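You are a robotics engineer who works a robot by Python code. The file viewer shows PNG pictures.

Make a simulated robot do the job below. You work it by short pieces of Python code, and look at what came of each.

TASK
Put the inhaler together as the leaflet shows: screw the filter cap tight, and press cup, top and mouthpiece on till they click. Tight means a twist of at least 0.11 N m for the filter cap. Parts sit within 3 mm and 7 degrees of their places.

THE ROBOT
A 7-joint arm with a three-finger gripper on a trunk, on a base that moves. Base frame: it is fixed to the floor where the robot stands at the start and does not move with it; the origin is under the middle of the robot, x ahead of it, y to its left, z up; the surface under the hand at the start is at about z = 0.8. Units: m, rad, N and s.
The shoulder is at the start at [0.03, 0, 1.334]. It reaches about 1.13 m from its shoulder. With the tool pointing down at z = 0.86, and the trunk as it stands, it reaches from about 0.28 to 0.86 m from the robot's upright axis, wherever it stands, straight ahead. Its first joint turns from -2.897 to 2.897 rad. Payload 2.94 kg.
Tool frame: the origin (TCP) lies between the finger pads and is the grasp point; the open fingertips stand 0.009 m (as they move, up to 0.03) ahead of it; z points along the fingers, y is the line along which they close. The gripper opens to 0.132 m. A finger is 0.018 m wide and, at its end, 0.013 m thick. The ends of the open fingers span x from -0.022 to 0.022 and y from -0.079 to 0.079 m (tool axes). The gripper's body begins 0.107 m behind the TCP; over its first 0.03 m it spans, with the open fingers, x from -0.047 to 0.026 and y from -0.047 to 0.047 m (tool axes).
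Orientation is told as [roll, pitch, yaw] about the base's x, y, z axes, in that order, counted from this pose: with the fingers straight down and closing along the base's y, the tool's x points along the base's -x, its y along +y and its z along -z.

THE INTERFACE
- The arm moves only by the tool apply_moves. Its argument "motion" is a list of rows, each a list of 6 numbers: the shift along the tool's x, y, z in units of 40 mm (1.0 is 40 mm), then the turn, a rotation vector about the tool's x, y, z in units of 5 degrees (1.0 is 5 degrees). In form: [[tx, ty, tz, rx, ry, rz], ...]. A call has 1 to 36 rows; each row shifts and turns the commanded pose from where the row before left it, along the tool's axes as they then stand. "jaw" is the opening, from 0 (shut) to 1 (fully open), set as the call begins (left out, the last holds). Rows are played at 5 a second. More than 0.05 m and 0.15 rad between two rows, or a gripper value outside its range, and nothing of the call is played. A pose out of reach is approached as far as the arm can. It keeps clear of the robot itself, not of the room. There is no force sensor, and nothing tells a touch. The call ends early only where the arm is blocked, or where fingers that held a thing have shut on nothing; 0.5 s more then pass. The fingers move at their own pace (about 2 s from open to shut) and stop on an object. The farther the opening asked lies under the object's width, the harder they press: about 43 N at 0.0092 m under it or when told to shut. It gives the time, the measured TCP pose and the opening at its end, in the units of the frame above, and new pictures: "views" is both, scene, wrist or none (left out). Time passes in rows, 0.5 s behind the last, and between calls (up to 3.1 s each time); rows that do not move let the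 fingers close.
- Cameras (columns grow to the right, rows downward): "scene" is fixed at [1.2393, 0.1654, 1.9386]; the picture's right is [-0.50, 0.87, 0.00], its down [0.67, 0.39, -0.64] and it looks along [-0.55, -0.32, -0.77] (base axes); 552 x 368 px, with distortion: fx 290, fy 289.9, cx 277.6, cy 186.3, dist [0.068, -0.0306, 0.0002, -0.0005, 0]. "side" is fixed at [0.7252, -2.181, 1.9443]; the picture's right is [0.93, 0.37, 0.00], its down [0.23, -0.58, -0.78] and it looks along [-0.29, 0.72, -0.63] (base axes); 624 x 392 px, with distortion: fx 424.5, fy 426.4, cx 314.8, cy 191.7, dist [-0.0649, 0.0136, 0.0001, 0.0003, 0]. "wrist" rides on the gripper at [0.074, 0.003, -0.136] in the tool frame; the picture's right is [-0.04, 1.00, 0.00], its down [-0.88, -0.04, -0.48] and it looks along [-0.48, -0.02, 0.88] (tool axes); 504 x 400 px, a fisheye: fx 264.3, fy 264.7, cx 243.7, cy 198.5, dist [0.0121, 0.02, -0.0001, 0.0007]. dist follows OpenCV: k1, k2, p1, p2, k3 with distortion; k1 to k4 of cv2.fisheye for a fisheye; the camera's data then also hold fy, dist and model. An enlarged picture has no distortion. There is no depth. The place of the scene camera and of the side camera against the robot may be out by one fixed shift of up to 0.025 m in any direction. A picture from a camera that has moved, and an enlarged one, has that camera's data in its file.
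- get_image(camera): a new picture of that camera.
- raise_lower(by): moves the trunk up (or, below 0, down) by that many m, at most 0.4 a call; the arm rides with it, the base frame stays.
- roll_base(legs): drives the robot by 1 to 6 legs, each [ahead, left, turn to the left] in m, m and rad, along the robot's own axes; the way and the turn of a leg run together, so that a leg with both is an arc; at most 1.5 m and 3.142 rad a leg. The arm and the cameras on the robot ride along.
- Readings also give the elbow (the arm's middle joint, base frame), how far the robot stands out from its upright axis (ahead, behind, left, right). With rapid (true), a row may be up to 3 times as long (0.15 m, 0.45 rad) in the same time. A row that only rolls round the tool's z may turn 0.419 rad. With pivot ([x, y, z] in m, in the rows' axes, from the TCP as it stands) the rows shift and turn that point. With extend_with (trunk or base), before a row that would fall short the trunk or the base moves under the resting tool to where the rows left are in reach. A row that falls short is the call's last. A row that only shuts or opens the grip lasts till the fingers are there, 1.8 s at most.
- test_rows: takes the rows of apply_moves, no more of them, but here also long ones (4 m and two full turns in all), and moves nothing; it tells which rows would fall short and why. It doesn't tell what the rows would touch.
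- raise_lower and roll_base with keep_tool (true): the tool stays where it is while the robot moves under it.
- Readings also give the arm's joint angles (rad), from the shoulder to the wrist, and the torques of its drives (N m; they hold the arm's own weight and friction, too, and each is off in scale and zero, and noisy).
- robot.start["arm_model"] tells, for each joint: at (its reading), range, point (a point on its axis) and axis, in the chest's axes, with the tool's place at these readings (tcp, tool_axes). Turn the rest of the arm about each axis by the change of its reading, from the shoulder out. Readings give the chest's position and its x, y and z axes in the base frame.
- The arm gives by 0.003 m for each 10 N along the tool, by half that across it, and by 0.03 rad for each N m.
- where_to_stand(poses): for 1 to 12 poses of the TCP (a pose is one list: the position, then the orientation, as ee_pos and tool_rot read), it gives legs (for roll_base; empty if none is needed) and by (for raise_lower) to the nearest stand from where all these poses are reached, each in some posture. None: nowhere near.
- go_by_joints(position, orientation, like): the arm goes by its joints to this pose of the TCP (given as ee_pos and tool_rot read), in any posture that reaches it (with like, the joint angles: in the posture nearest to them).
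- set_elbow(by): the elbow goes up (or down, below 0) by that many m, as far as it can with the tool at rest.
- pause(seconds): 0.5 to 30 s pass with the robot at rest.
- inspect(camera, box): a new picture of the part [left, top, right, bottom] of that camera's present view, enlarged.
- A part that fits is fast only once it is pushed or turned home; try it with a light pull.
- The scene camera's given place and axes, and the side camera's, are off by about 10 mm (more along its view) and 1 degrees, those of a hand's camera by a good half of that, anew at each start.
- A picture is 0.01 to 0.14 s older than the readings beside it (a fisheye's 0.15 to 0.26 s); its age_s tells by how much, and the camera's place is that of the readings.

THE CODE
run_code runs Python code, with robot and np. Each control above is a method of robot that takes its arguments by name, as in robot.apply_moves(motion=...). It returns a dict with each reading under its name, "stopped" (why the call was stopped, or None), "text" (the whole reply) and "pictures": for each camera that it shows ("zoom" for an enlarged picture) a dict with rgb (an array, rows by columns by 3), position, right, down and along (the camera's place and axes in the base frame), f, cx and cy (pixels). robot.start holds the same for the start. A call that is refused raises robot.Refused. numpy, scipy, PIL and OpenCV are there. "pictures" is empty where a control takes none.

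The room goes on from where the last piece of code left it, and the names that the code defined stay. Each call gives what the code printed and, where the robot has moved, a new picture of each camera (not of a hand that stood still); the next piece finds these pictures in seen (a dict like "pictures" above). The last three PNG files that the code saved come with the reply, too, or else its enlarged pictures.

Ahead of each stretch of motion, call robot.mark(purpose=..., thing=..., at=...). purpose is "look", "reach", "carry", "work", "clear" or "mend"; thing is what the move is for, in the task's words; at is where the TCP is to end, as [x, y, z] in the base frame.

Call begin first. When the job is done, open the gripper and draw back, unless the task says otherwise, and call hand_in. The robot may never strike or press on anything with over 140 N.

Request:
begin()

```text
The code runs in /workdir/runs/start0.
time_s: 0.0
ee_pos: [0.3773, -0.3739, 1.122]
tool_rot: [0.001, 0.002, 0.001]
finger_gap: 0.1319
joint angles: [0.824, 0.225, 0.464, 1.808, 0.002, 0.642, -0.826]
joint torques: [-0.52, -23.36, -19.55, -9.09, -0.11, 0.02, -0.2]
elbow: [0.1815, -0.1631, 1.6949]
trunk travel left (down, up): [-0.397, 0.143]
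robot x, y, heading: [0.0037, -0.0007, -0.007]
stands out: [0.444, 0.27, 0.27, 0.462]
chest position: [0.0043, -0.0034, 1.3331]
chest axes: [[1.0, 0.0, -0.0032], [0.0, 1.0, 0.0019], [0.0032, -0.0019, 1.0]]
at 0 s; pictures: scene, wrist, side
```

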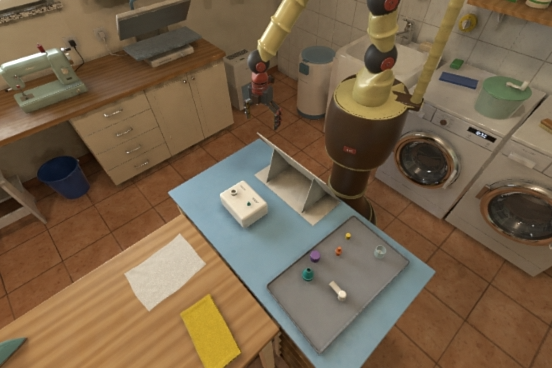

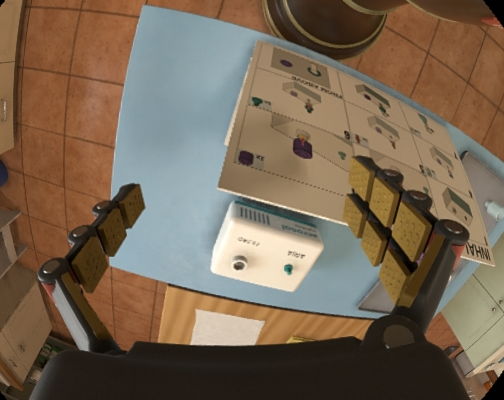

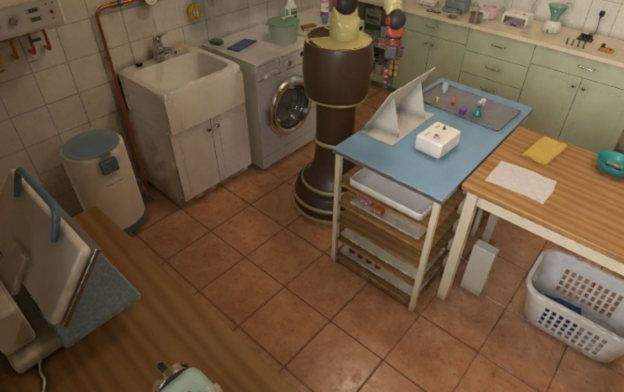

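```python
import cv2, json
from PIL import Image
print(robot.start.keys())
print(robot.start['arm_model'])
for k,v in robot.start['pictures'].items():
    print(k,{a:b for a,b in v.items() if a!='rgb'})
def save(n,im): Image.fromarray(im).save(n)
r=robot.inspect(camera='wrist',box=[210,30,504,270]); z=r['pictures']['zoom']; print(z['rgb'].shape,{a:b for a,b in z.items() if a!='rgb'}); save('a.png',z['rgb'][::-1,::-1].copy())
r=robot.inspect(camera='scene',box=[290,220,400,315]); z=r['pictures']['zoom']; save('b.png',z['rgb']); zs_parts=z
r=robot.inspect(camera='scene',box=[210,170,280,235]); z=r['pictures']['zoom']; save('c.png',z['rgb']); zs_comp=z
```

```text
dict_keys(['stopped', 'text', 'time_s', 'ee_pos', 'tool_rot', 'finger_gap', 'joint angles', 'joint torques', 'elbow', 'trunk travel left (down, up)', 'robot x, y, heading', 'stands out', 'chest position', 'chest axes', 'pictures', 'arm_model'])
{'at': [0.82432, 0.22532, 0.46426, 1.80746, 0.0014, 0.64246, -0.82537], 'range': [[-2.86234, 2.86234], [-1.46608, 2.05949], [-0.45379, 1.65806], [0.03491, 2.56563], [-2.86234, 2.86234], [-2.00713, 2.00713], [-3.00197, 3.00197]], 'point': [[0.0264, 0.0022, -0.1768], [0.0258, 0.0025, 0.0012], [0.059, -0.0337, 0.2193], [0.177, -0.1614, 0.366], [0.2537, -0.2442, 0.2857], [0.3689, -0.3684, 0.0619], [0.3693, -0.3686, -0.0081]], 'axis': [[0.0032, -0.0019, -1.0], [0.7341, 0.6791, 0.001], [0.7341, 0.6791, 0.001], [0.7341, 0.6791, 0.001], [0.4105, -0.4425, -0.7973], [0.7348, 0.6782, 0.0019], [0.0051, -0.0028, -1.0]], 'slides': [False, False, False, False, False, False, False], 'tcp': [0.3703, -0.3692, -0.2061], 'tool_axes': [[-1.0, 0.0, -0.0051], [0.0, 1.0, -0.0028], [0.0051, -0.0028, -1.0]]}
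scene {'position': array([1.2393, 0.1654, 1.9386]), 'right': array([-0.5003,  0.8659,  0.    ]), 'down': array([ 0.6688,  0.3864, -0.6351]), 'along': array([-0.5499, -0.3178, -0.7724]), 'f': 290.0, 'cx': 277.6, 'cy': 186.3, 'fy': 289.9, 'dist': array([ 0.068 , -0.0306,  0.0002, -0.0005,  0.    ]), 'model': 'radial', 'age_s': 0.038}
wrist {'position': array([ 0.3062, -0.371 ,  1.2575]), 'right': array([0.0426, 0.9991, 0.0015]), 'down': array([ 0.8795, -0.0382,  0.4744]), 'along': array([ 0.474 , -0.0189, -0.8803]), 'f': 264.3, 'cx': 243.7, 'cy': 198.5, 'fy': 264.7, 'dist': array([ 0.0121,  0.02  , -0.0001,  0.0007]), 'model': 'fisheye', 'age_s': 0.2}
side {'position': array([ 0.7252, -2.181 ,  1.9443]), 'right': array([0.9282, 0.372 , 0.    ]), 'down': array([ 0.2342, -0.5845, -0.7769]), 'along': array([-0.289 ,  0.7211, -0.6297]), 'f': 424.5, 'cx': 314.8, 'cy': 191.7, 'fy': 426.4, 'dist': array([-0.0649,  0.0136,  0.0001,  0.0003,  0.    ]), 'model': 'radial', 'age_s': 0.026}
(504, 504, 3) {'position': array([ 0.3062, -0.371 ,  1.2575]), 'right': array([0.0426, 0.9991, 0.0015]), 'down': array([ 0.8795, -0.0382,  0.4744]), 'along': array([ 0.474 , -0.0189, -0.8803]), 'f': 268.4, 'cx': 39.3, 'cy': 347.7, 'age_s': 0.2}
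at 0 s; pictures: a.png, b.png, c.png
```

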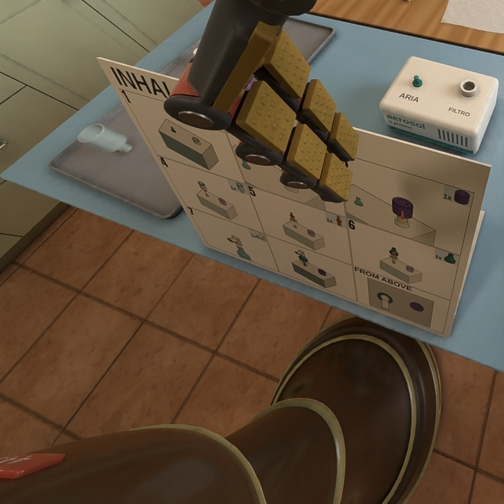

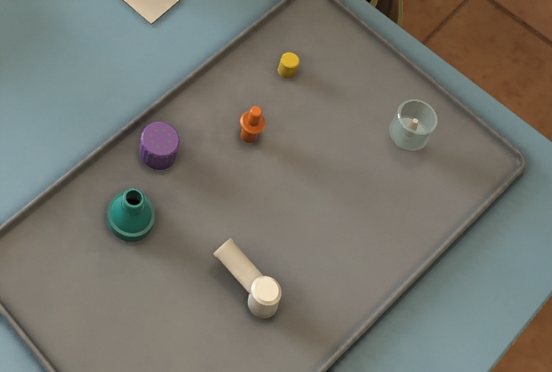

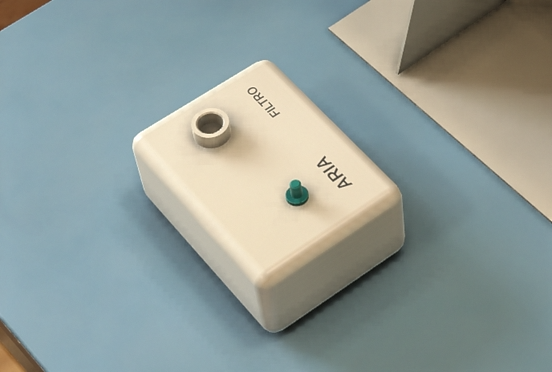

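```python
def zoom(cam,box,name=None,flip=False,scale=1.5):
    r=robot.inspect(camera=cam,box=box); z=r['pictures']['zoom']
    if name:
        im=z['rgb']
        if flip: im=im[::-1,::-1].copy()
        if scale!=1: im=cv2.resize(im,None,fx=scale,fy=scale,interpolation=cv2.INTER_CUBIC)
        save(name,im)
    return z
z=zoom('wrist',[235,95,355,215],'a.png',True,2)
z=zoom('wrist',[245,35,350,130],'b.png',True,2)
z=zoom('wrist',[335,65,435,165],'c.png',True,2)
```

```text
at 0 s; pictures: a.png, b.png, c.png
```

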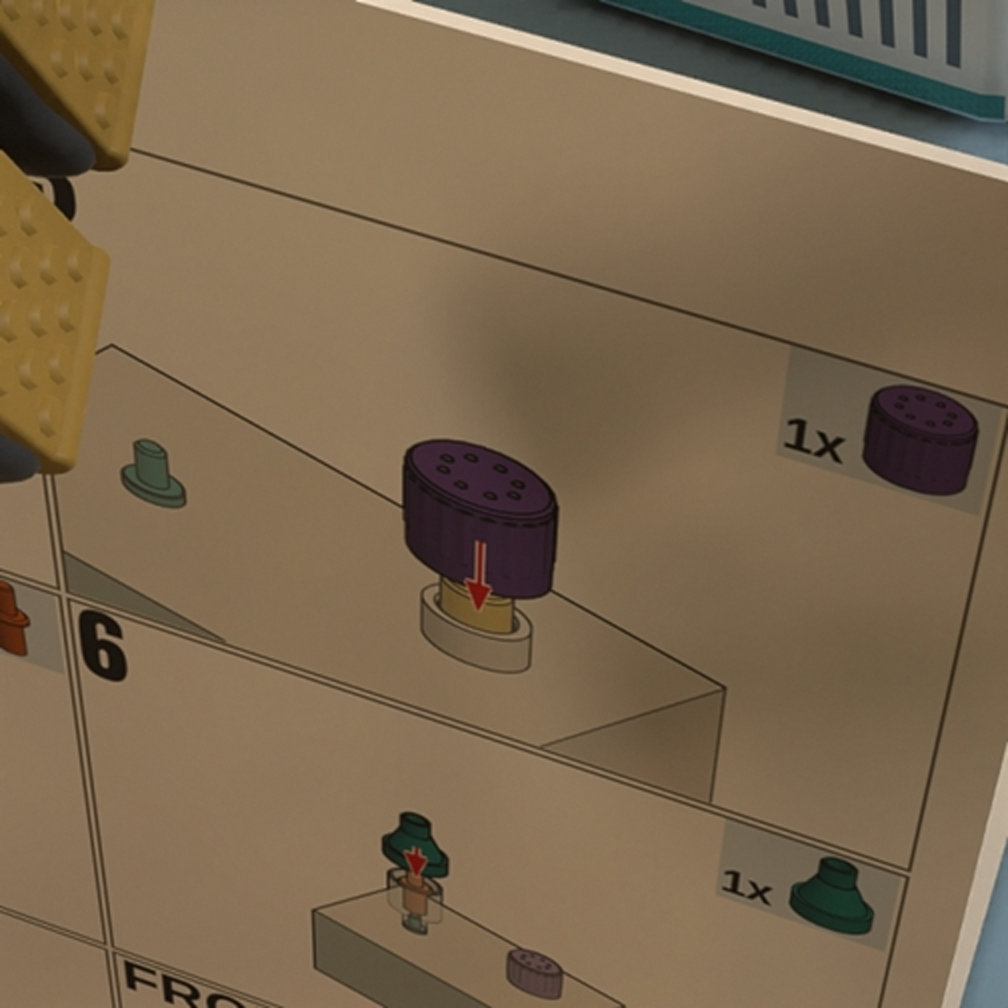

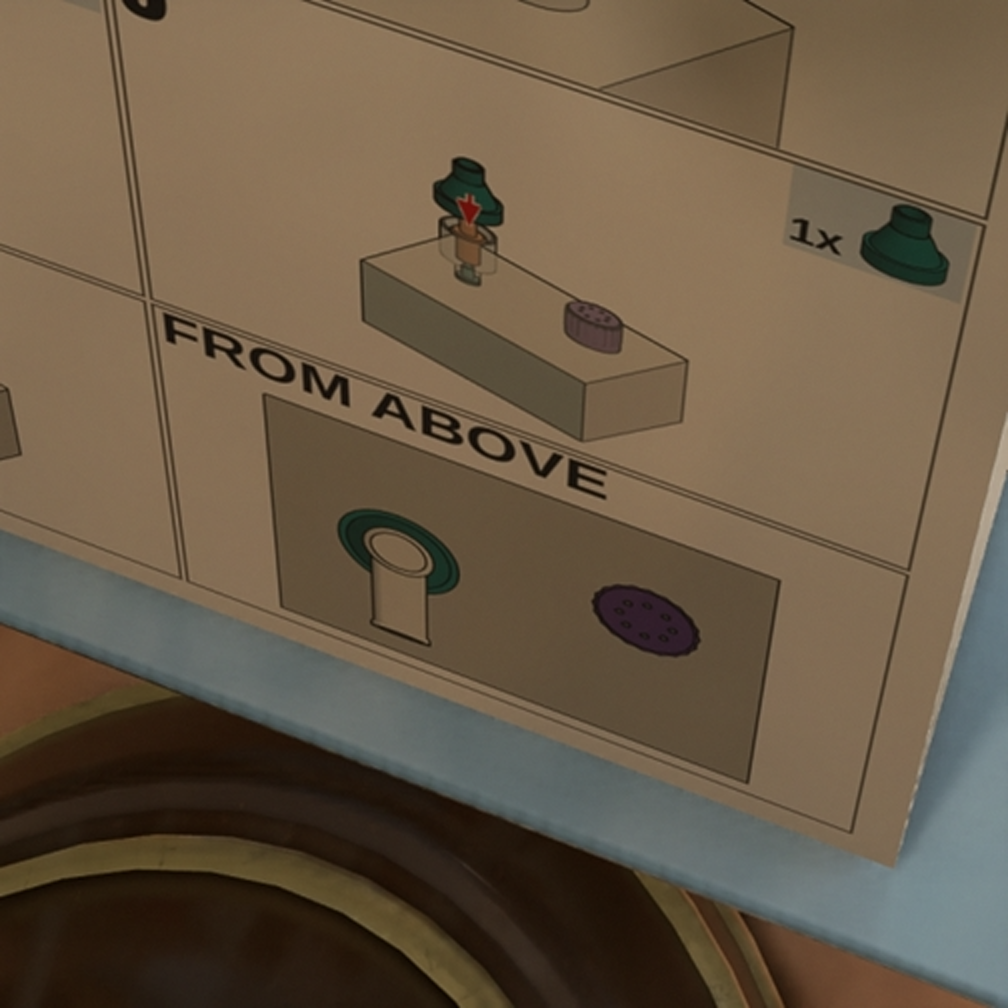

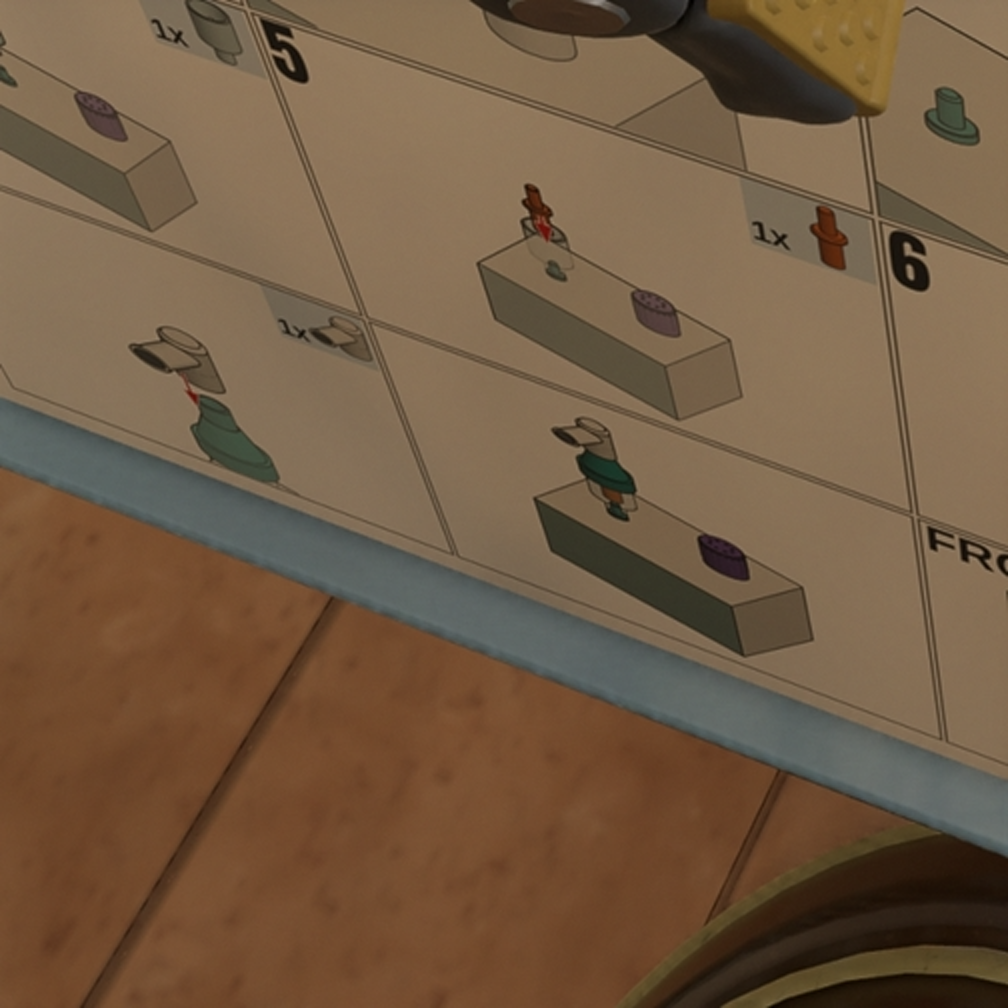

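```python
z=zoom('wrist',[395,95,470,185],'a.png',True,2)
z=zoom('wrist',[410,150,500,270],'b.png',True,2)
z=zoom('side',[410,70,510,170],'c.png',False,2)
```

```text
at 0 s; pictures: a.png, b.png, c.png
```

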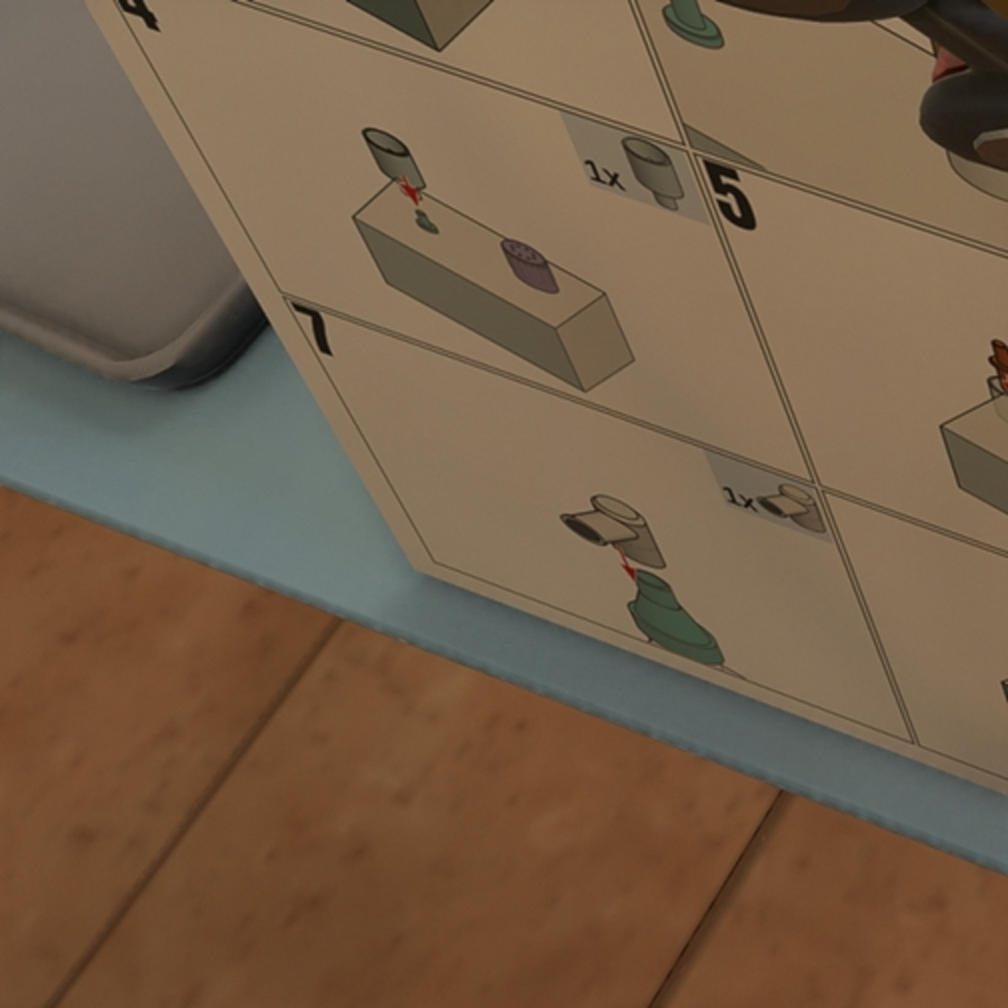

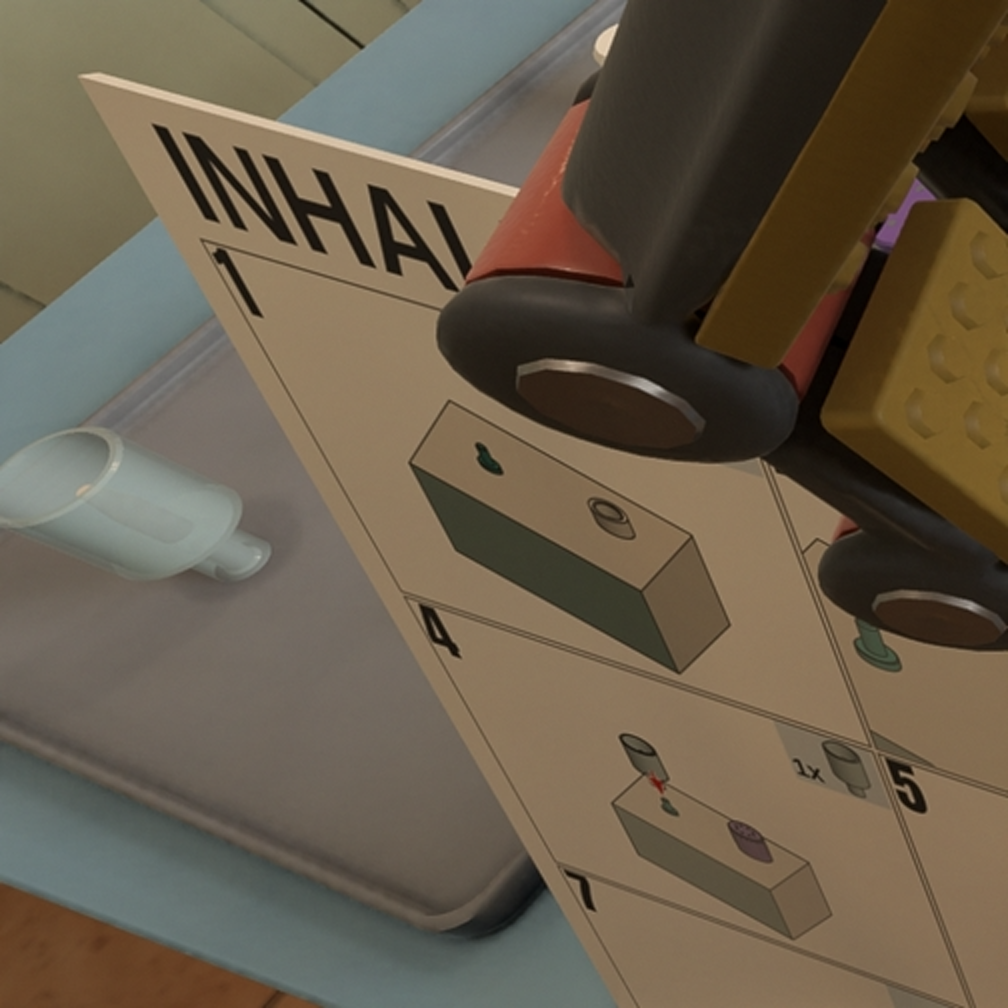

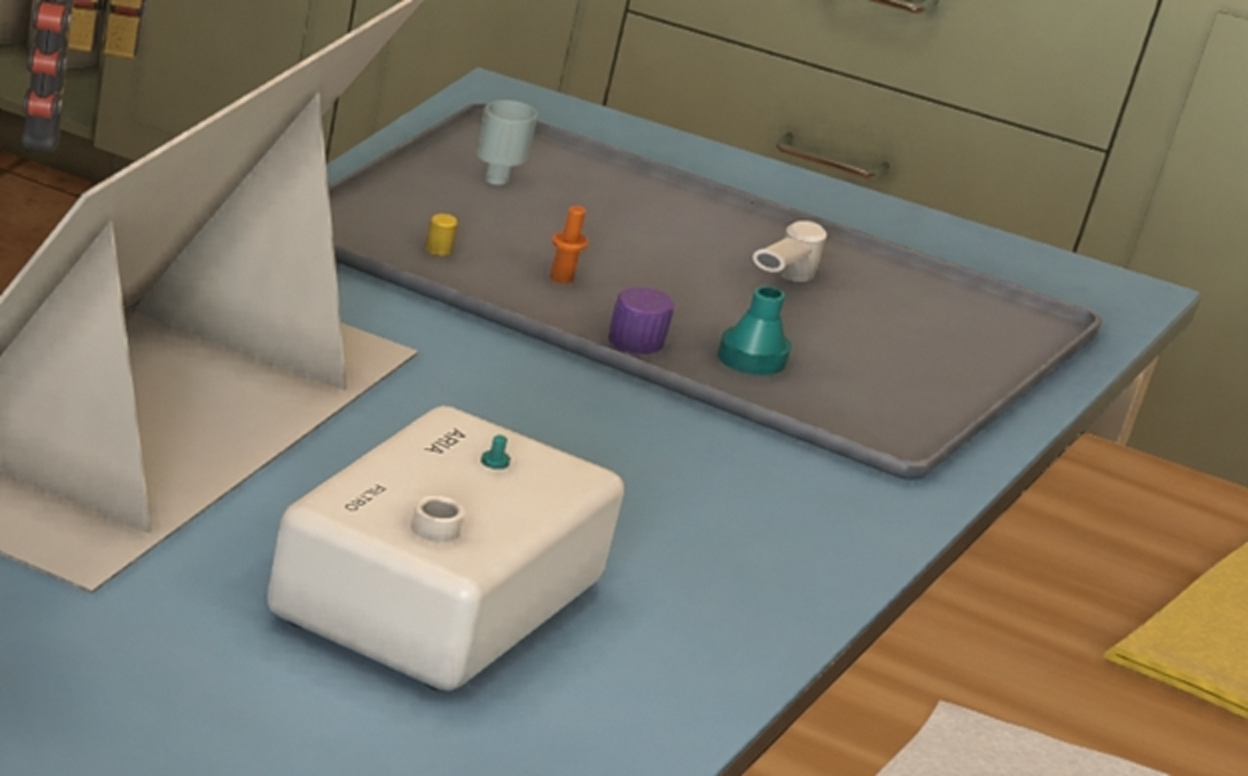

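```python
from scipy.spatial.transform import Rotation as Rot
R0=np.diag([-1.,1,-1])
def Rof(rpy): return Rot.from_euler('xyz',rpy).as_matrix()@R0
def rpyof(R): return Rot.from_matrix(R@R0.T).as_euler('xyz')
def camR(c): return np.stack([c['right'],c['down'],c['along']],1)
def ray(c,u,v):
    fy=c.get('fy',c['f'])
    if 'dist' in c:
        K=np.array([[c['f'],0,c['cx']],[0,fy,c['cy']],[0,0,1]])
        p=np.array([[[u,v]]],float)
        if c['model']=='fisheye': q=cv2.fisheye.undistortPoints(p,K,np.array(c['dist']))[0,0]
        else: q=cv2.undistortPoints(p,K,np.array(c['dist']))[0,0]
    else: q=np.array([(u-c['cx'])/c['f'],(v-c['cy'])/fy])
    d=camR(c)@np.array([q[0],q[1],1]); return np.array(c['position']),d/np.linalg.norm(d)
def proj(c,P):
    P=np.atleast_2d(P); q=(P-c['position'])@camR(c); fy=c.get('fy',c['f'])
    K=np.array([[c['f'],0,c['cx']],[0,fy,c['cy']],[0,0,1]])
    if 'dist' in c:
        if c['model']=='fisheye': o=cv2.fisheye.projectPoints(q[None].astype(float),np.zeros(3),np.zeros(3),K,np.array(c['dist']))[0][0]
        else: o=cv2.projectPoints(q,np.zeros(3),np.zeros(3),K,np.array(c['dist']))[0][:,0]
    else: o=np.stack([c['f']*q[:,0]/q[:,2]+c['cx'],fy*q[:,1]/q[:,2]+c['cy']],1)
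    return o.squeeze()
def onz(c,u,v,z):
    o,d=ray(c,u,v); return o+d*(z-o[2])/d[2]
def tri(rays):
    A=np.zeros((3,3));b=np.zeros(3)
    for o,d in rays:
        M=np.eye(3)-np.outer(d,d);A+=M;b+=M@o
    P=np.linalg.solve(A,b)
    return P,[round(float(np.linalg.norm(np.cross(P-o,d))),4) for o,d in rays]
np.set_printoptions(precision=4,suppress=True,linewidth=160)
S1=zoom('scene',[295,228,391,292],'a.png',scale=2)
D1=zoom('side',[425,75,505,125],'b.png',scale=2)
D2=zoom('side',[355,60,475,160],'c.png',scale=2)
for z in (S1,D1,D2): print(z['rgb'].shape,z['f'],z['cx'],z['cy'])
```

```text
(372, 552, 3) 1684.6 -100.3 -238.5
(388, 624, 3) 3203.4 -836.5 892.4
(388, 624, 3) 1624.3 -76.2 509.2
at 0 s; pictures: a.png, b.png, c.png
```

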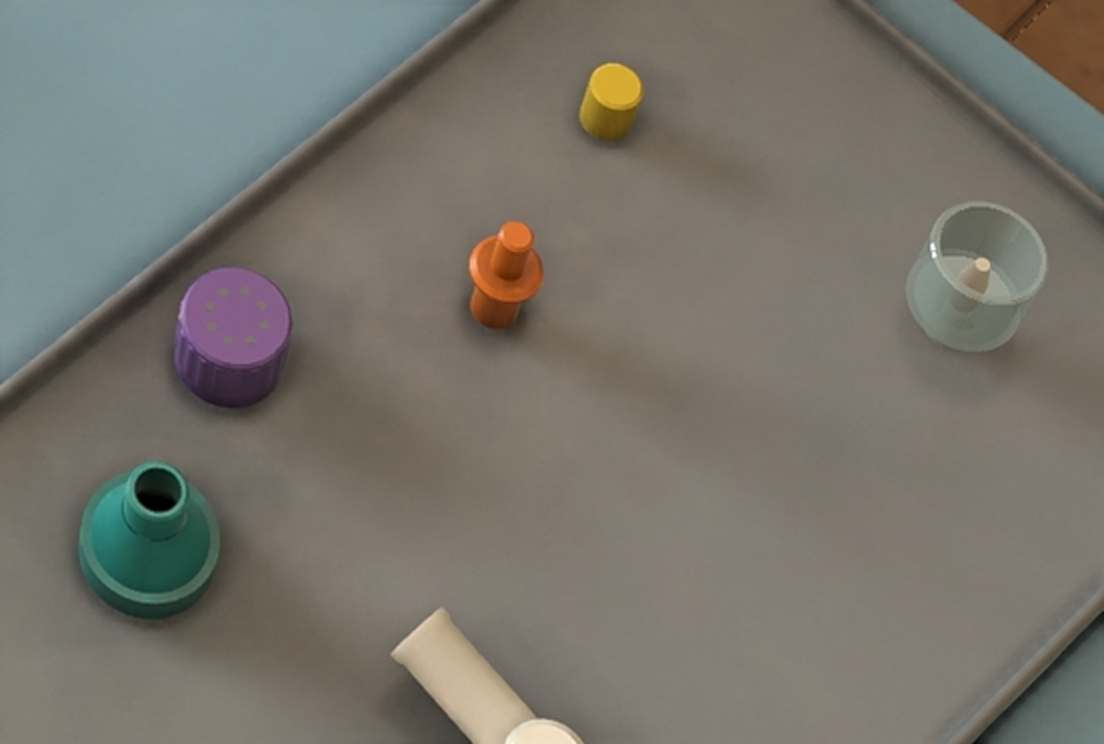

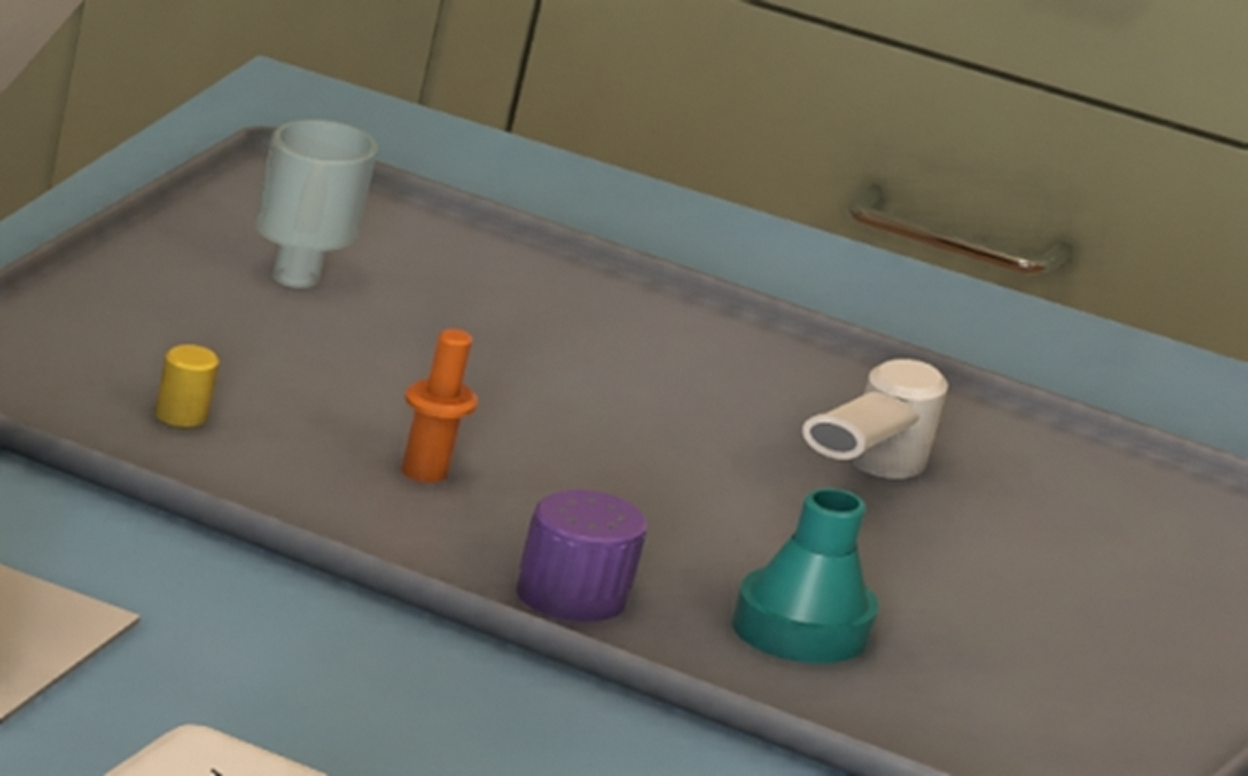

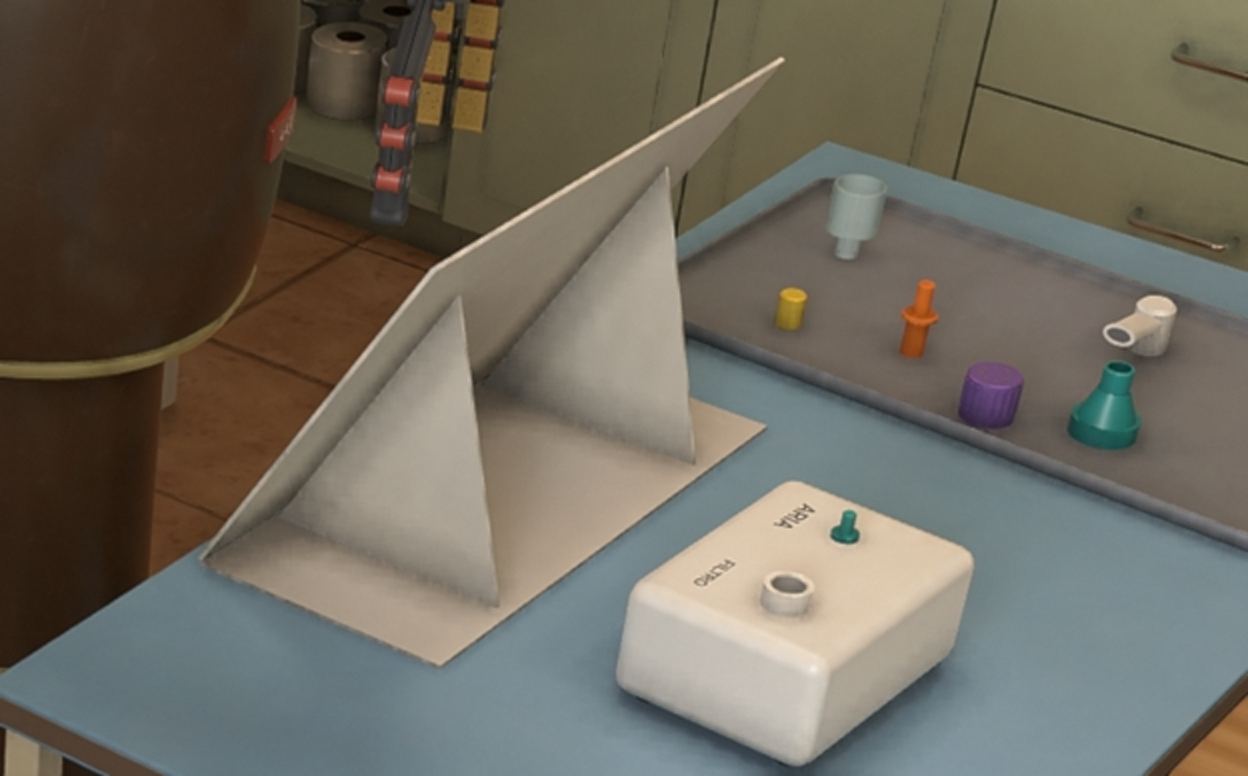

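```python
S2=zoom('scene',[205,120,355,230],'a.png',scale=2)
W0=zoom('wrist',[205,175,335,305],'b.png',scale=2)
def h(u,v,s=2): return ((u+.5)/s-.5,(v+.5)/s-.5)
for n,a,b in [('filter',(615,86),(192,357)),('orange',(515,236),(455,337)),('cap',(234,316),(591,514)),('top',(156,487),(835,501)),('cup',(988,252),(324,141))]:
    print(n,tri([ray(S1,*h(*a)),ray(D1,*h(*b))]))
print('mouth',tri([ray(zs_parts,265.5,290),ray(D1,*h(908,378))]))
print('sock',tri([ray(zs_comp,210,123),ray(D2,*h(788,584))]))
print('noz',tri([ray(zs_comp,295,184),ray(D2,*h(849,514))]))
```

```text
filter (array([0.5531, 0.111 , 0.8557]), [0.0028, 0.0028])
orange (array([0.6438, 0.1041, 0.8837]), [0.0029, 0.0029])
cap (array([0.7063, 0.0301, 0.8596]), [0.0019, 0.0019])
top (array([0.7844, 0.0362, 0.8774]), [0.0026, 0.0026])
cup (array([0.574 , 0.2463, 0.8892]), [0.0049, 0.0049])
mouth (array([0.7999, 0.1809, 0.8616]), [0.0047, 0.0047])
sock (array([ 0.6294, -0.4121,  0.9159]), [0.006, 0.006])
noz (array([ 0.6497, -0.3194,  0.9195]), [0.0042, 0.0042])
at 0 s; pictures: a.png, b.png
```

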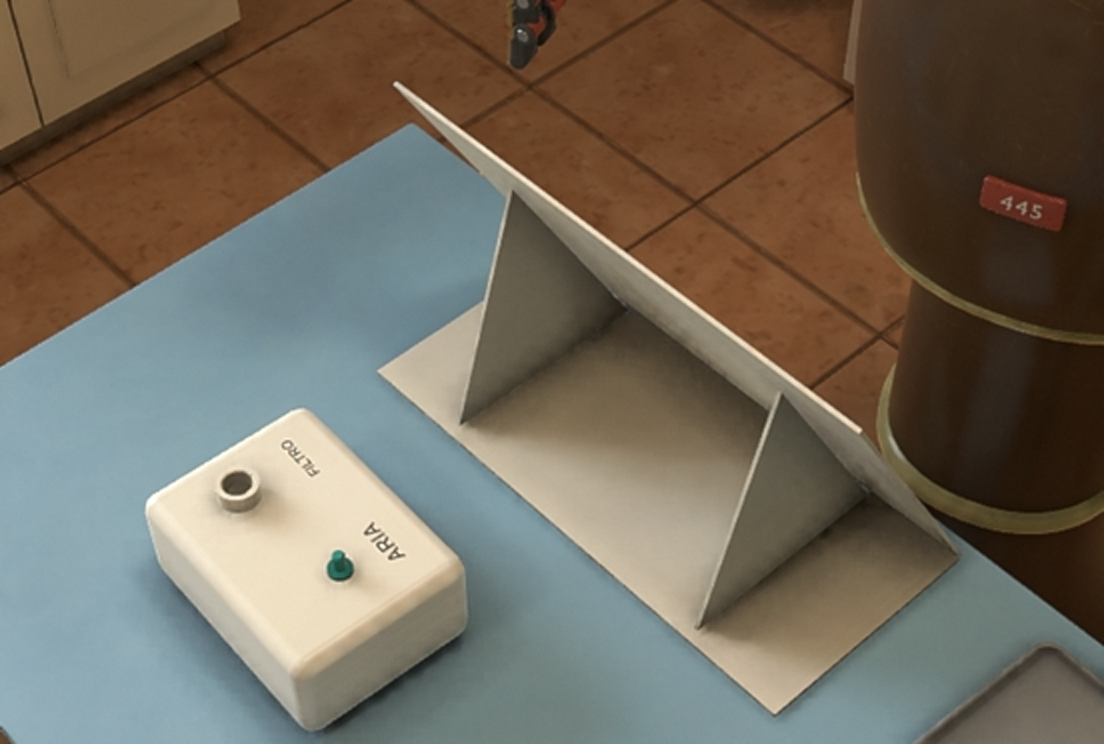

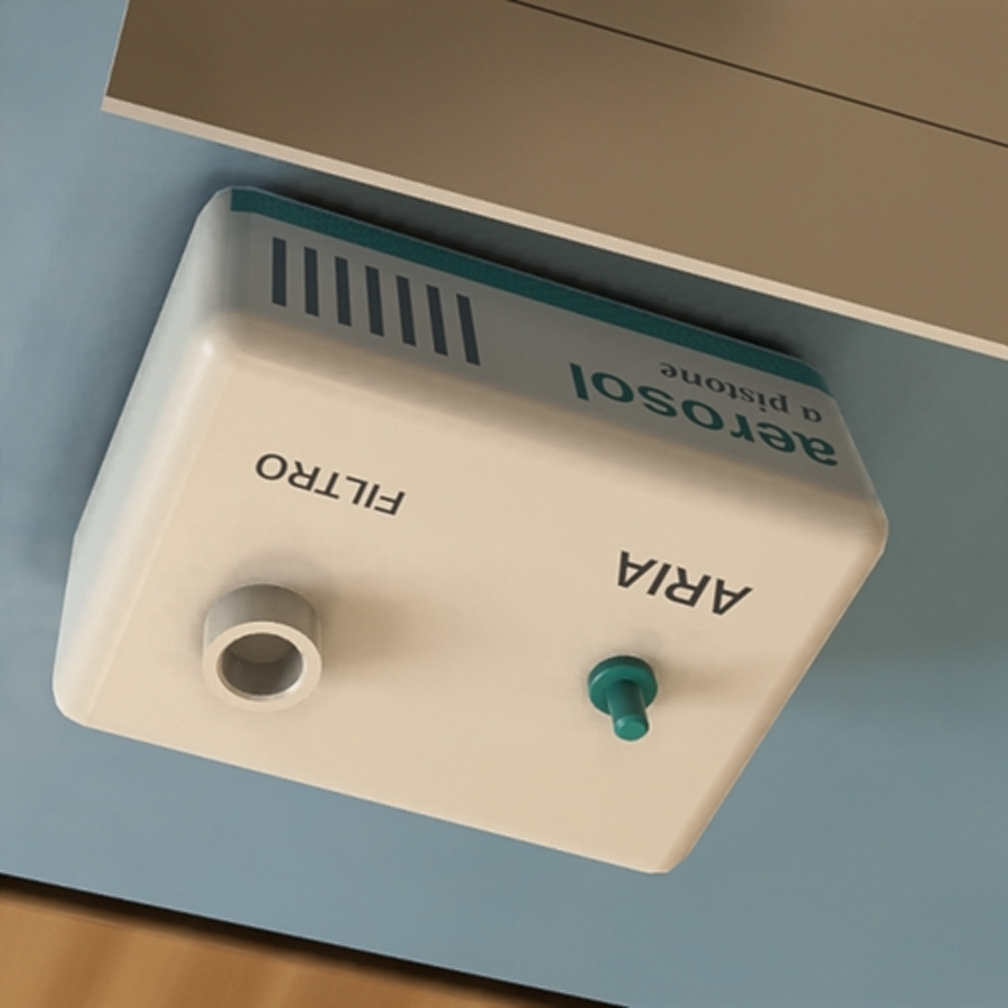

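```python
print('sock',tri([ray(zs_comp,210,123),ray(D2,*h(788,584)),ray(W0,*h(262,666))]), tri([ray(zs_comp,210,123),ray(W0,*h(262,666))]))
print('noz',tri([ray(zs_comp,295,184),ray(D2,*h(849,514)),ray(W0,*h(631,728))]), tri([ray(zs_comp,295,184),ray(W0,*h(631,728))]))
print('leafR',tri([ray(S2,*h(396,83)),ray(D2,*h(434,268))]),tri([ray(S2,*h(396,83)),ray(D2,*h(434,268)),ray(W0,*h(104,102))]))
print('leafL',tri([ray(S2,*h(861,431)),ray(D2,*h(782,60))]))
print('base',tri([ray(S2,*h(378,371)),ray(D2,*h(441,664))]),tri([ray(S2,*h(775,714)),ray(D2,*h(766,427))]))
print(proj(S2,robot.start['ee_pos'])*2, proj(D2,robot.start['ee_pos'])*2)
G1=zoom('scene',[220,50,310,140],'a.png',scale=2)
G2=zoom('side',[350,0,440,95],'b.png',scale=2)
for G in (G1,G2):
    P=np.array(robot.start['ee_pos']);R=Rof(robot.start['tool_rot'])
    print(proj(G,np.array([P+R@np.array(q) for q in [(0,0,0),(0,-.066,.009),(0.022,.066,.009),(-.022,.066,.009),(0.074,0.003,-.136)]]))*2)
```

```text
sock (array([ 0.629 , -0.4022,  0.9133]), [0.0123, 0.0054, 0.0107]) (array([ 0.6332, -0.4018,  0.9127]), [0.011, 0.011])
noz (array([ 0.6486, -0.3113,  0.9178]), [0.0101, 0.003, 0.0091]) (array([ 0.651 , -0.3107,  0.918 ]), [0.0094, 0.0094])
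leafR (array([ 0.3959, -0.4258,  1.0839]), [0.0066, 0.0066]) (array([ 0.3951, -0.4102,  1.0805]), [0.0172, 0.0069, 0.016])
leafL (array([ 0.5289, -0.033 ,  1.0851]), [0.0005, 0.0005])
base (array([ 0.4329, -0.4351,  0.8251]), [0.0061, 0.0061]) (array([ 0.5653, -0.0429,  0.8258]), [0.001, 0.001])
[480.3294  37.9008] [438.1983 174.9348]
[[588.8894 623.0091]
 [483.3774 597.0392]
 [719.3797 653.5857]
 [677.6797 701.9339]
 [664.4211 323.9261]]
[[590.3779 668.9164]
 [560.0525 731.3143]
 [578.8274 632.5092]
 [652.7438 644.3953]
 [488.6178 413.1556]]
at 0 s; pictures: a.png, b.png
```

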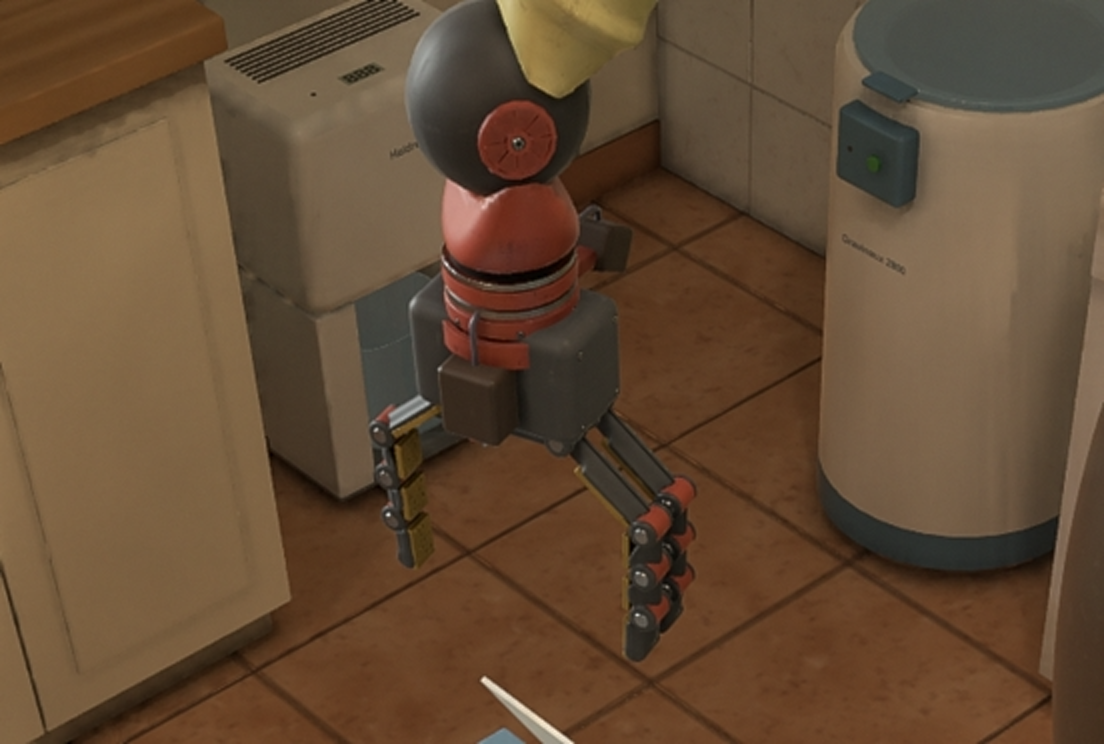

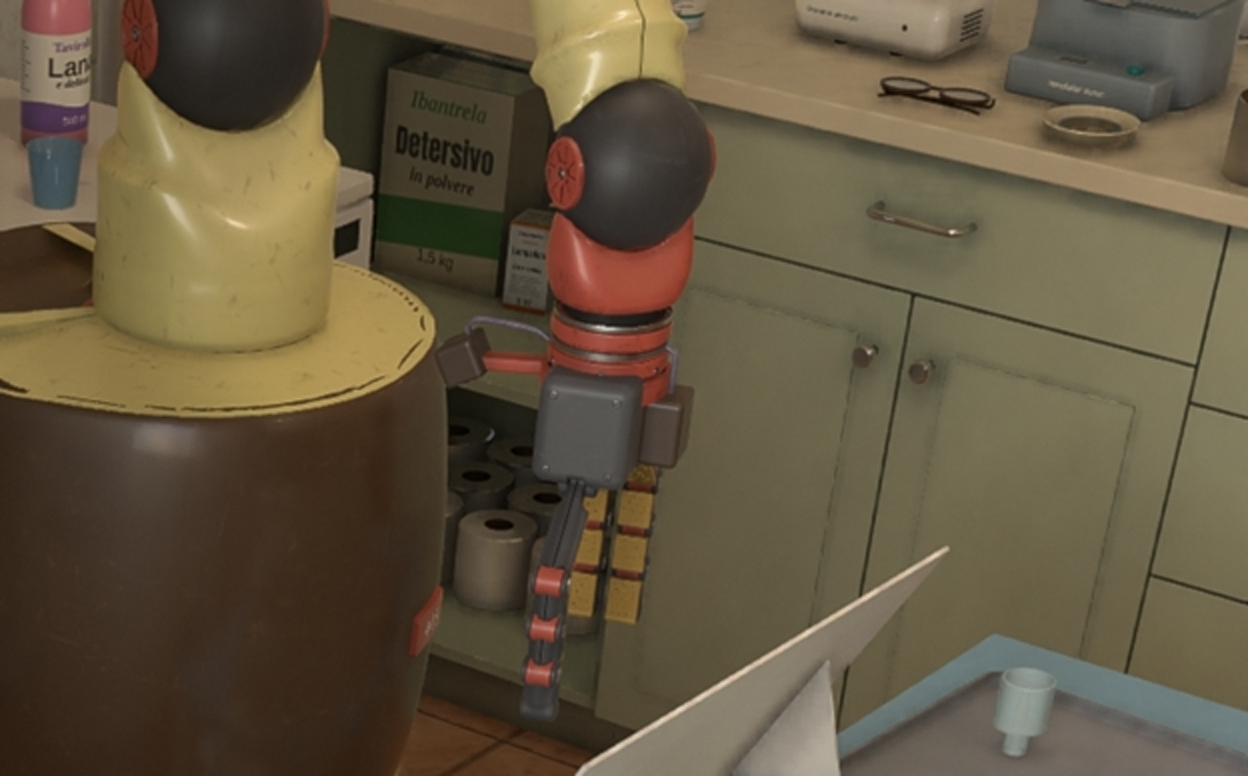

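```python
from scipy.interpolate import CubicSpline, PchipInterpolator
class St: pass
st=St(); st.p=np.array(robot.start['ee_pos'],float); st.R=Rof(robot.start['tool_rot']); st.last=robot.start; st.yaw=0.0
LOG=[]
def rows_from(poses,p=None,R=None):
    p=st.p if p is None else p; R=st.R if R is None else R
    rows=[]
    for q,Q in poses:
        t=R.T@(q-p); w=Rot.from_matrix(R.T@Q).as_rotvec()
        rows.append(list(t/0.04)+list(np.degrees(w)/5)); p,R=q,Q
    return [[float(x) for x in r] for r in rows]
def blend(pts,rad):
    # polyline with rounded corners, densely sampled
    pts=[np.array(p,float) for p in pts]; out=[pts[0]]
    for i in range(1,len(pts)-1):
        a,b,c=pts[i-1],pts[i],pts[i+1]
        la,lc=np.linalg.norm(a-b),np.linalg.norm(c-b)
        r_=rad[i-1] if hasattr(rad,'__len__') else rad
        ra=min(r_,la*(0.7 if i==1 else 0.5)); rc=min(r_,lc*(0.7 if i==len(pts)-2 else 0.5))
        A=b+(a-b)/la*ra; C=b+(c-b)/lc*rc
        for t in np.linspace(0,1,25): out.append((1-t)**2*A+2*t*(1-t)*b+t*t*C)
    out.append(pts[-1]); out=np.array(out)
    s=np.r_[0,np.cumsum(np.linalg.norm(np.diff(out,axis=0),axis=1))]
    return out,s
def prof(n,ramp=3):
    w=np.array([min(1,(i+.7)/ramp,(n-i-.3)/ramp) for i in range(n)]); return np.cumsum(w)/w.sum()
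def plan(pts,yaw=None,step=0.04,rad=0.06,rp=(0,0),yawspan=(0,1),n=None,ramp=3):
    P,s=blend([st.p]+list(pts),rad); L=s[-1]
    yaw=st.yaw if yaw is None else yaw
    e0=rpyof(st.R); y0=e0[2]+2*np.pi*np.round((st.yaw-e0[2])/(2*np.pi))
    T0=Rot.from_matrix(st.R@Rof([0,0,y0]).T).as_rotvec(); T1=np.array([rp[0],rp[1],0.])
    for m in ([n] if n else range(1,80)):
        u=prof(m,ramp); k=np.clip((u-yawspan[0])/(yawspan[1]-yawspan[0]),0,1)
        if np.diff(np.r_[0,u]).max()*L<=step and np.diff(np.r_[0,k]).max()*abs(yaw-y0)<=0.14: break
    poses=[(np.array([np.interp(x*L,s,P[:,j]) for j in range(3)]),Rot.from_rotvec(T0+(T1-T0)*kk).as_matrix()@Rof([0,0,y0+(yaw-y0)*kk])) for x,kk in zip(u,k)]
    return poses,yaw
def show(r):
    print('t',r['time_s'],'stopped',r['stopped'],'\n pos',r['ee_pos'],'rot',r['tool_rot'],'gap',r['finger_gap'],'\n cmd',st.p,rpyof(st.R),'err mm',(np.array(r['ee_pos'])-st.p)*1000,'\n q',r['joint angles'],'tau',r['joint torques'],'trunk',r['trunk travel left (down, up)'])
def run(pl,gap=None,pre=0,post=0,views='none',quiet=False):
    poses,yaw=pl
    rows=[[0.]*6]*pre+rows_from(poses)+[[0.]*6]*post
    kw={} if gap is None else {'jaw':float(np.clip(gap/0.132,0,1))}
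    r=robot.apply_moves(motion=rows,views=views,**kw)
    if poses: st.p,st.R=poses[-1][0].copy(),poses[-1][1].copy()
    st.yaw=yaw; st.last=r; LOG.append((st.p.copy(),st.R.copy(),{k:v for k,v in r.items() if k!='pictures'}))
    if not quiet or r['stopped']: show(r)
    return r
def grip(gap,n=1): return run(([],st.yaw),gap=gap,pre=n)
# reference close-ups from the start pose
def wz(box,name=None,scale=2,flip=False):
    z=zoom('wrist',box,name,flip,scale); z['ee']=np.array(st.last['ee_pos']); z['R']=Rof(st.last['tool_rot']); z['cam']='wrist'; z['k']=len(LOG); return z
W0a=wz([222,225,306,309])
W0b=wz([420,160,504,244])
W0c=wz([420,215,504,299])
W0.update(ee=W0a['ee'],R=W0a['R'],cam='wrist',k=0)
pl=plan([(0.40,-0.30,1.155),(0.54,0.135,1.155),(0.545,0.135,1.04)],yaw=0,step=0.045,rad=0.07)
print(len(pl[0])); print(np.array([p for p,_ in pl[0]]))
print(robot.test_rows(motion=rows_from(pl[0]))['text'])
```

```text
17
[[ 0.38   -0.3649  1.126 ]
 [ 0.3868 -0.3431  1.1355]
 [ 0.3979 -0.3073  1.1468]
 [ 0.4109 -0.2662  1.1535]
 [ 0.4242 -0.2247  1.155 ]
 [ 0.4376 -0.1831  1.155 ]
 [ 0.451  -0.1416  1.155 ]
 [ 0.4644 -0.1     1.155 ]
 [ 0.4777 -0.0585  1.155 ]
 [ 0.4911 -0.017   1.155 ]
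 [ 0.5045  0.0246  1.155 ]
 [ 0.5178  0.0661  1.155 ]
 [ 0.5311  0.1064  1.1467]
 [ 0.5406  0.1314  1.1137]
 [ 0.5435  0.135   1.0749]
 [ 0.5446  0.135   1.0502]
 [ 0.545   0.135   1.04  ]]
every row is in reach
at 0 s; pictures: scene, wrist, side, 018_zoom.png, 019_zoom.png, 020_zoom.png
```

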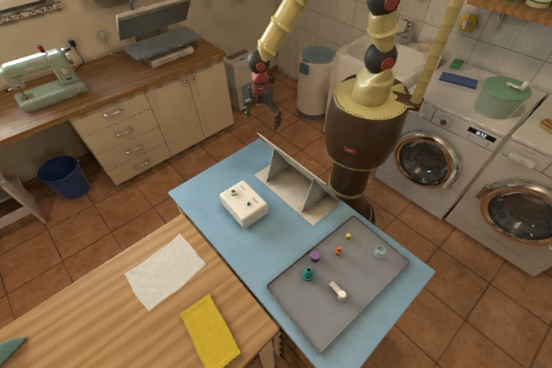

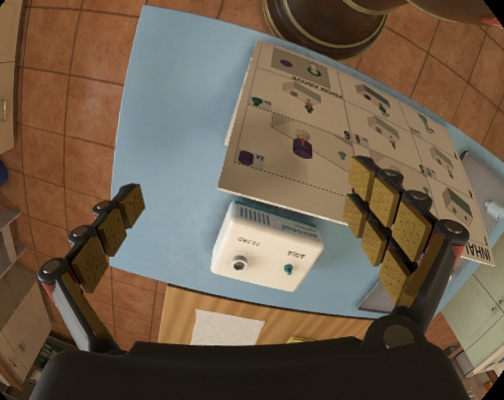

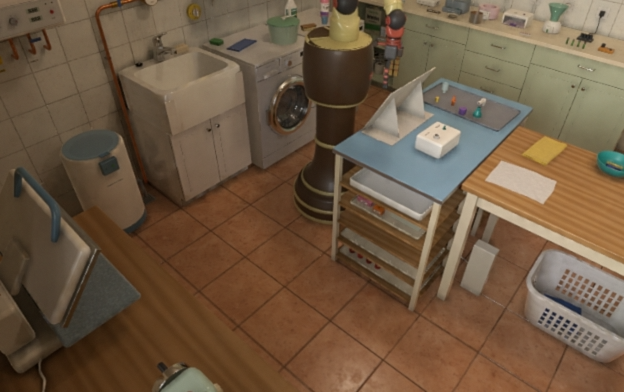

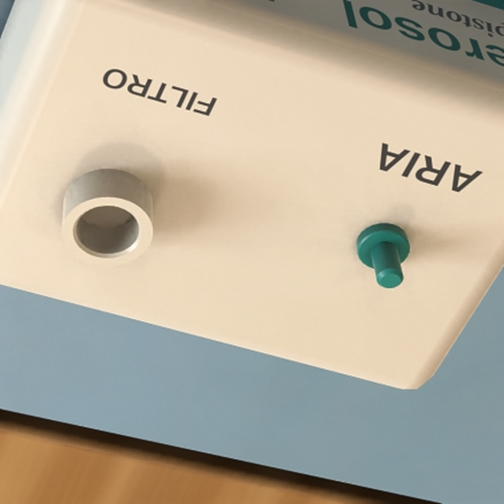

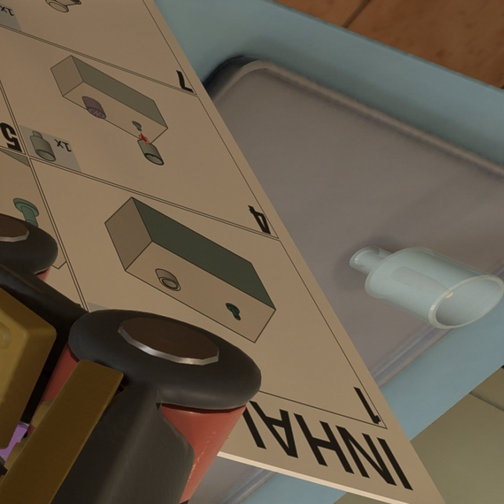

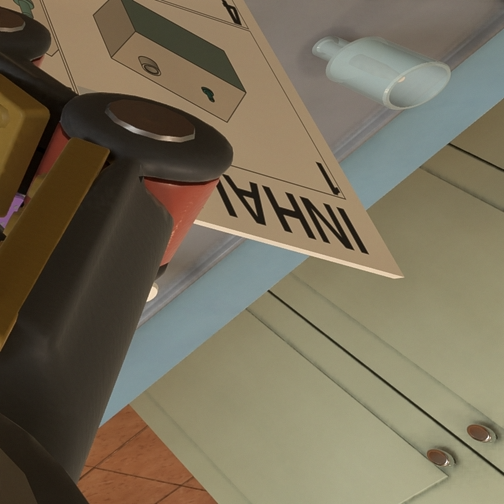

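```python
robot.mark(purpose='reach',thing='filter',at=[0.55,0.135,0.86])
r=run(plan([(0.40,-0.30,1.155),(0.436,-0.19,1.155)],yaw=0,step=0.045,rad=0.07),gap=0.05)
w=robot.get_image(camera='wrist')['pictures']['wrist']; save('a.png',cv2.resize(w['rgb'],None,fx=1.5,fy=1.5))
R=Rof(r['tool_rot']); print(R.T@(w['position']-r['ee_pos'])); print(R.T@camR(w))
w0=robot.start['pictures']['wrist'];R=Rof(robot.start['tool_rot']); print(R.T@(w0['position']-robot.start['ee_pos'])); print(R.T@camR(w0))
```

```text
t 2.8 stopped None 
 pos [0.4361, -0.1887, 1.1574] rot [-0.001, -0.002, -0.002] gap 0.0504 
 cmd [ 0.436 -0.19   1.155] [0. 0. 0.] err mm [0.1 1.3 2.4] 
 q [0.438, 0.047, 0.475, 1.967, 0.003, 0.648, -0.44] tau [0.44, -19.14, -18.48, -9.4, -0.19, 0.01, -0.13] trunk [-0.397, 0.143]
[ 0.0729  0.0042 -0.136 ]
[[-0.0439 -0.8791 -0.4746]
 [ 0.9991 -0.0387 -0.0207]
 [-0.0003 -0.4751  0.88  ]]
[ 0.0714  0.0031 -0.1354]
[[-0.0436 -0.8785 -0.4757]
 [ 0.9991 -0.0386 -0.0203]
 [-0.0006 -0.4762  0.8793]]
at 3 s; pictures: scene, wrist, side, a.png
```

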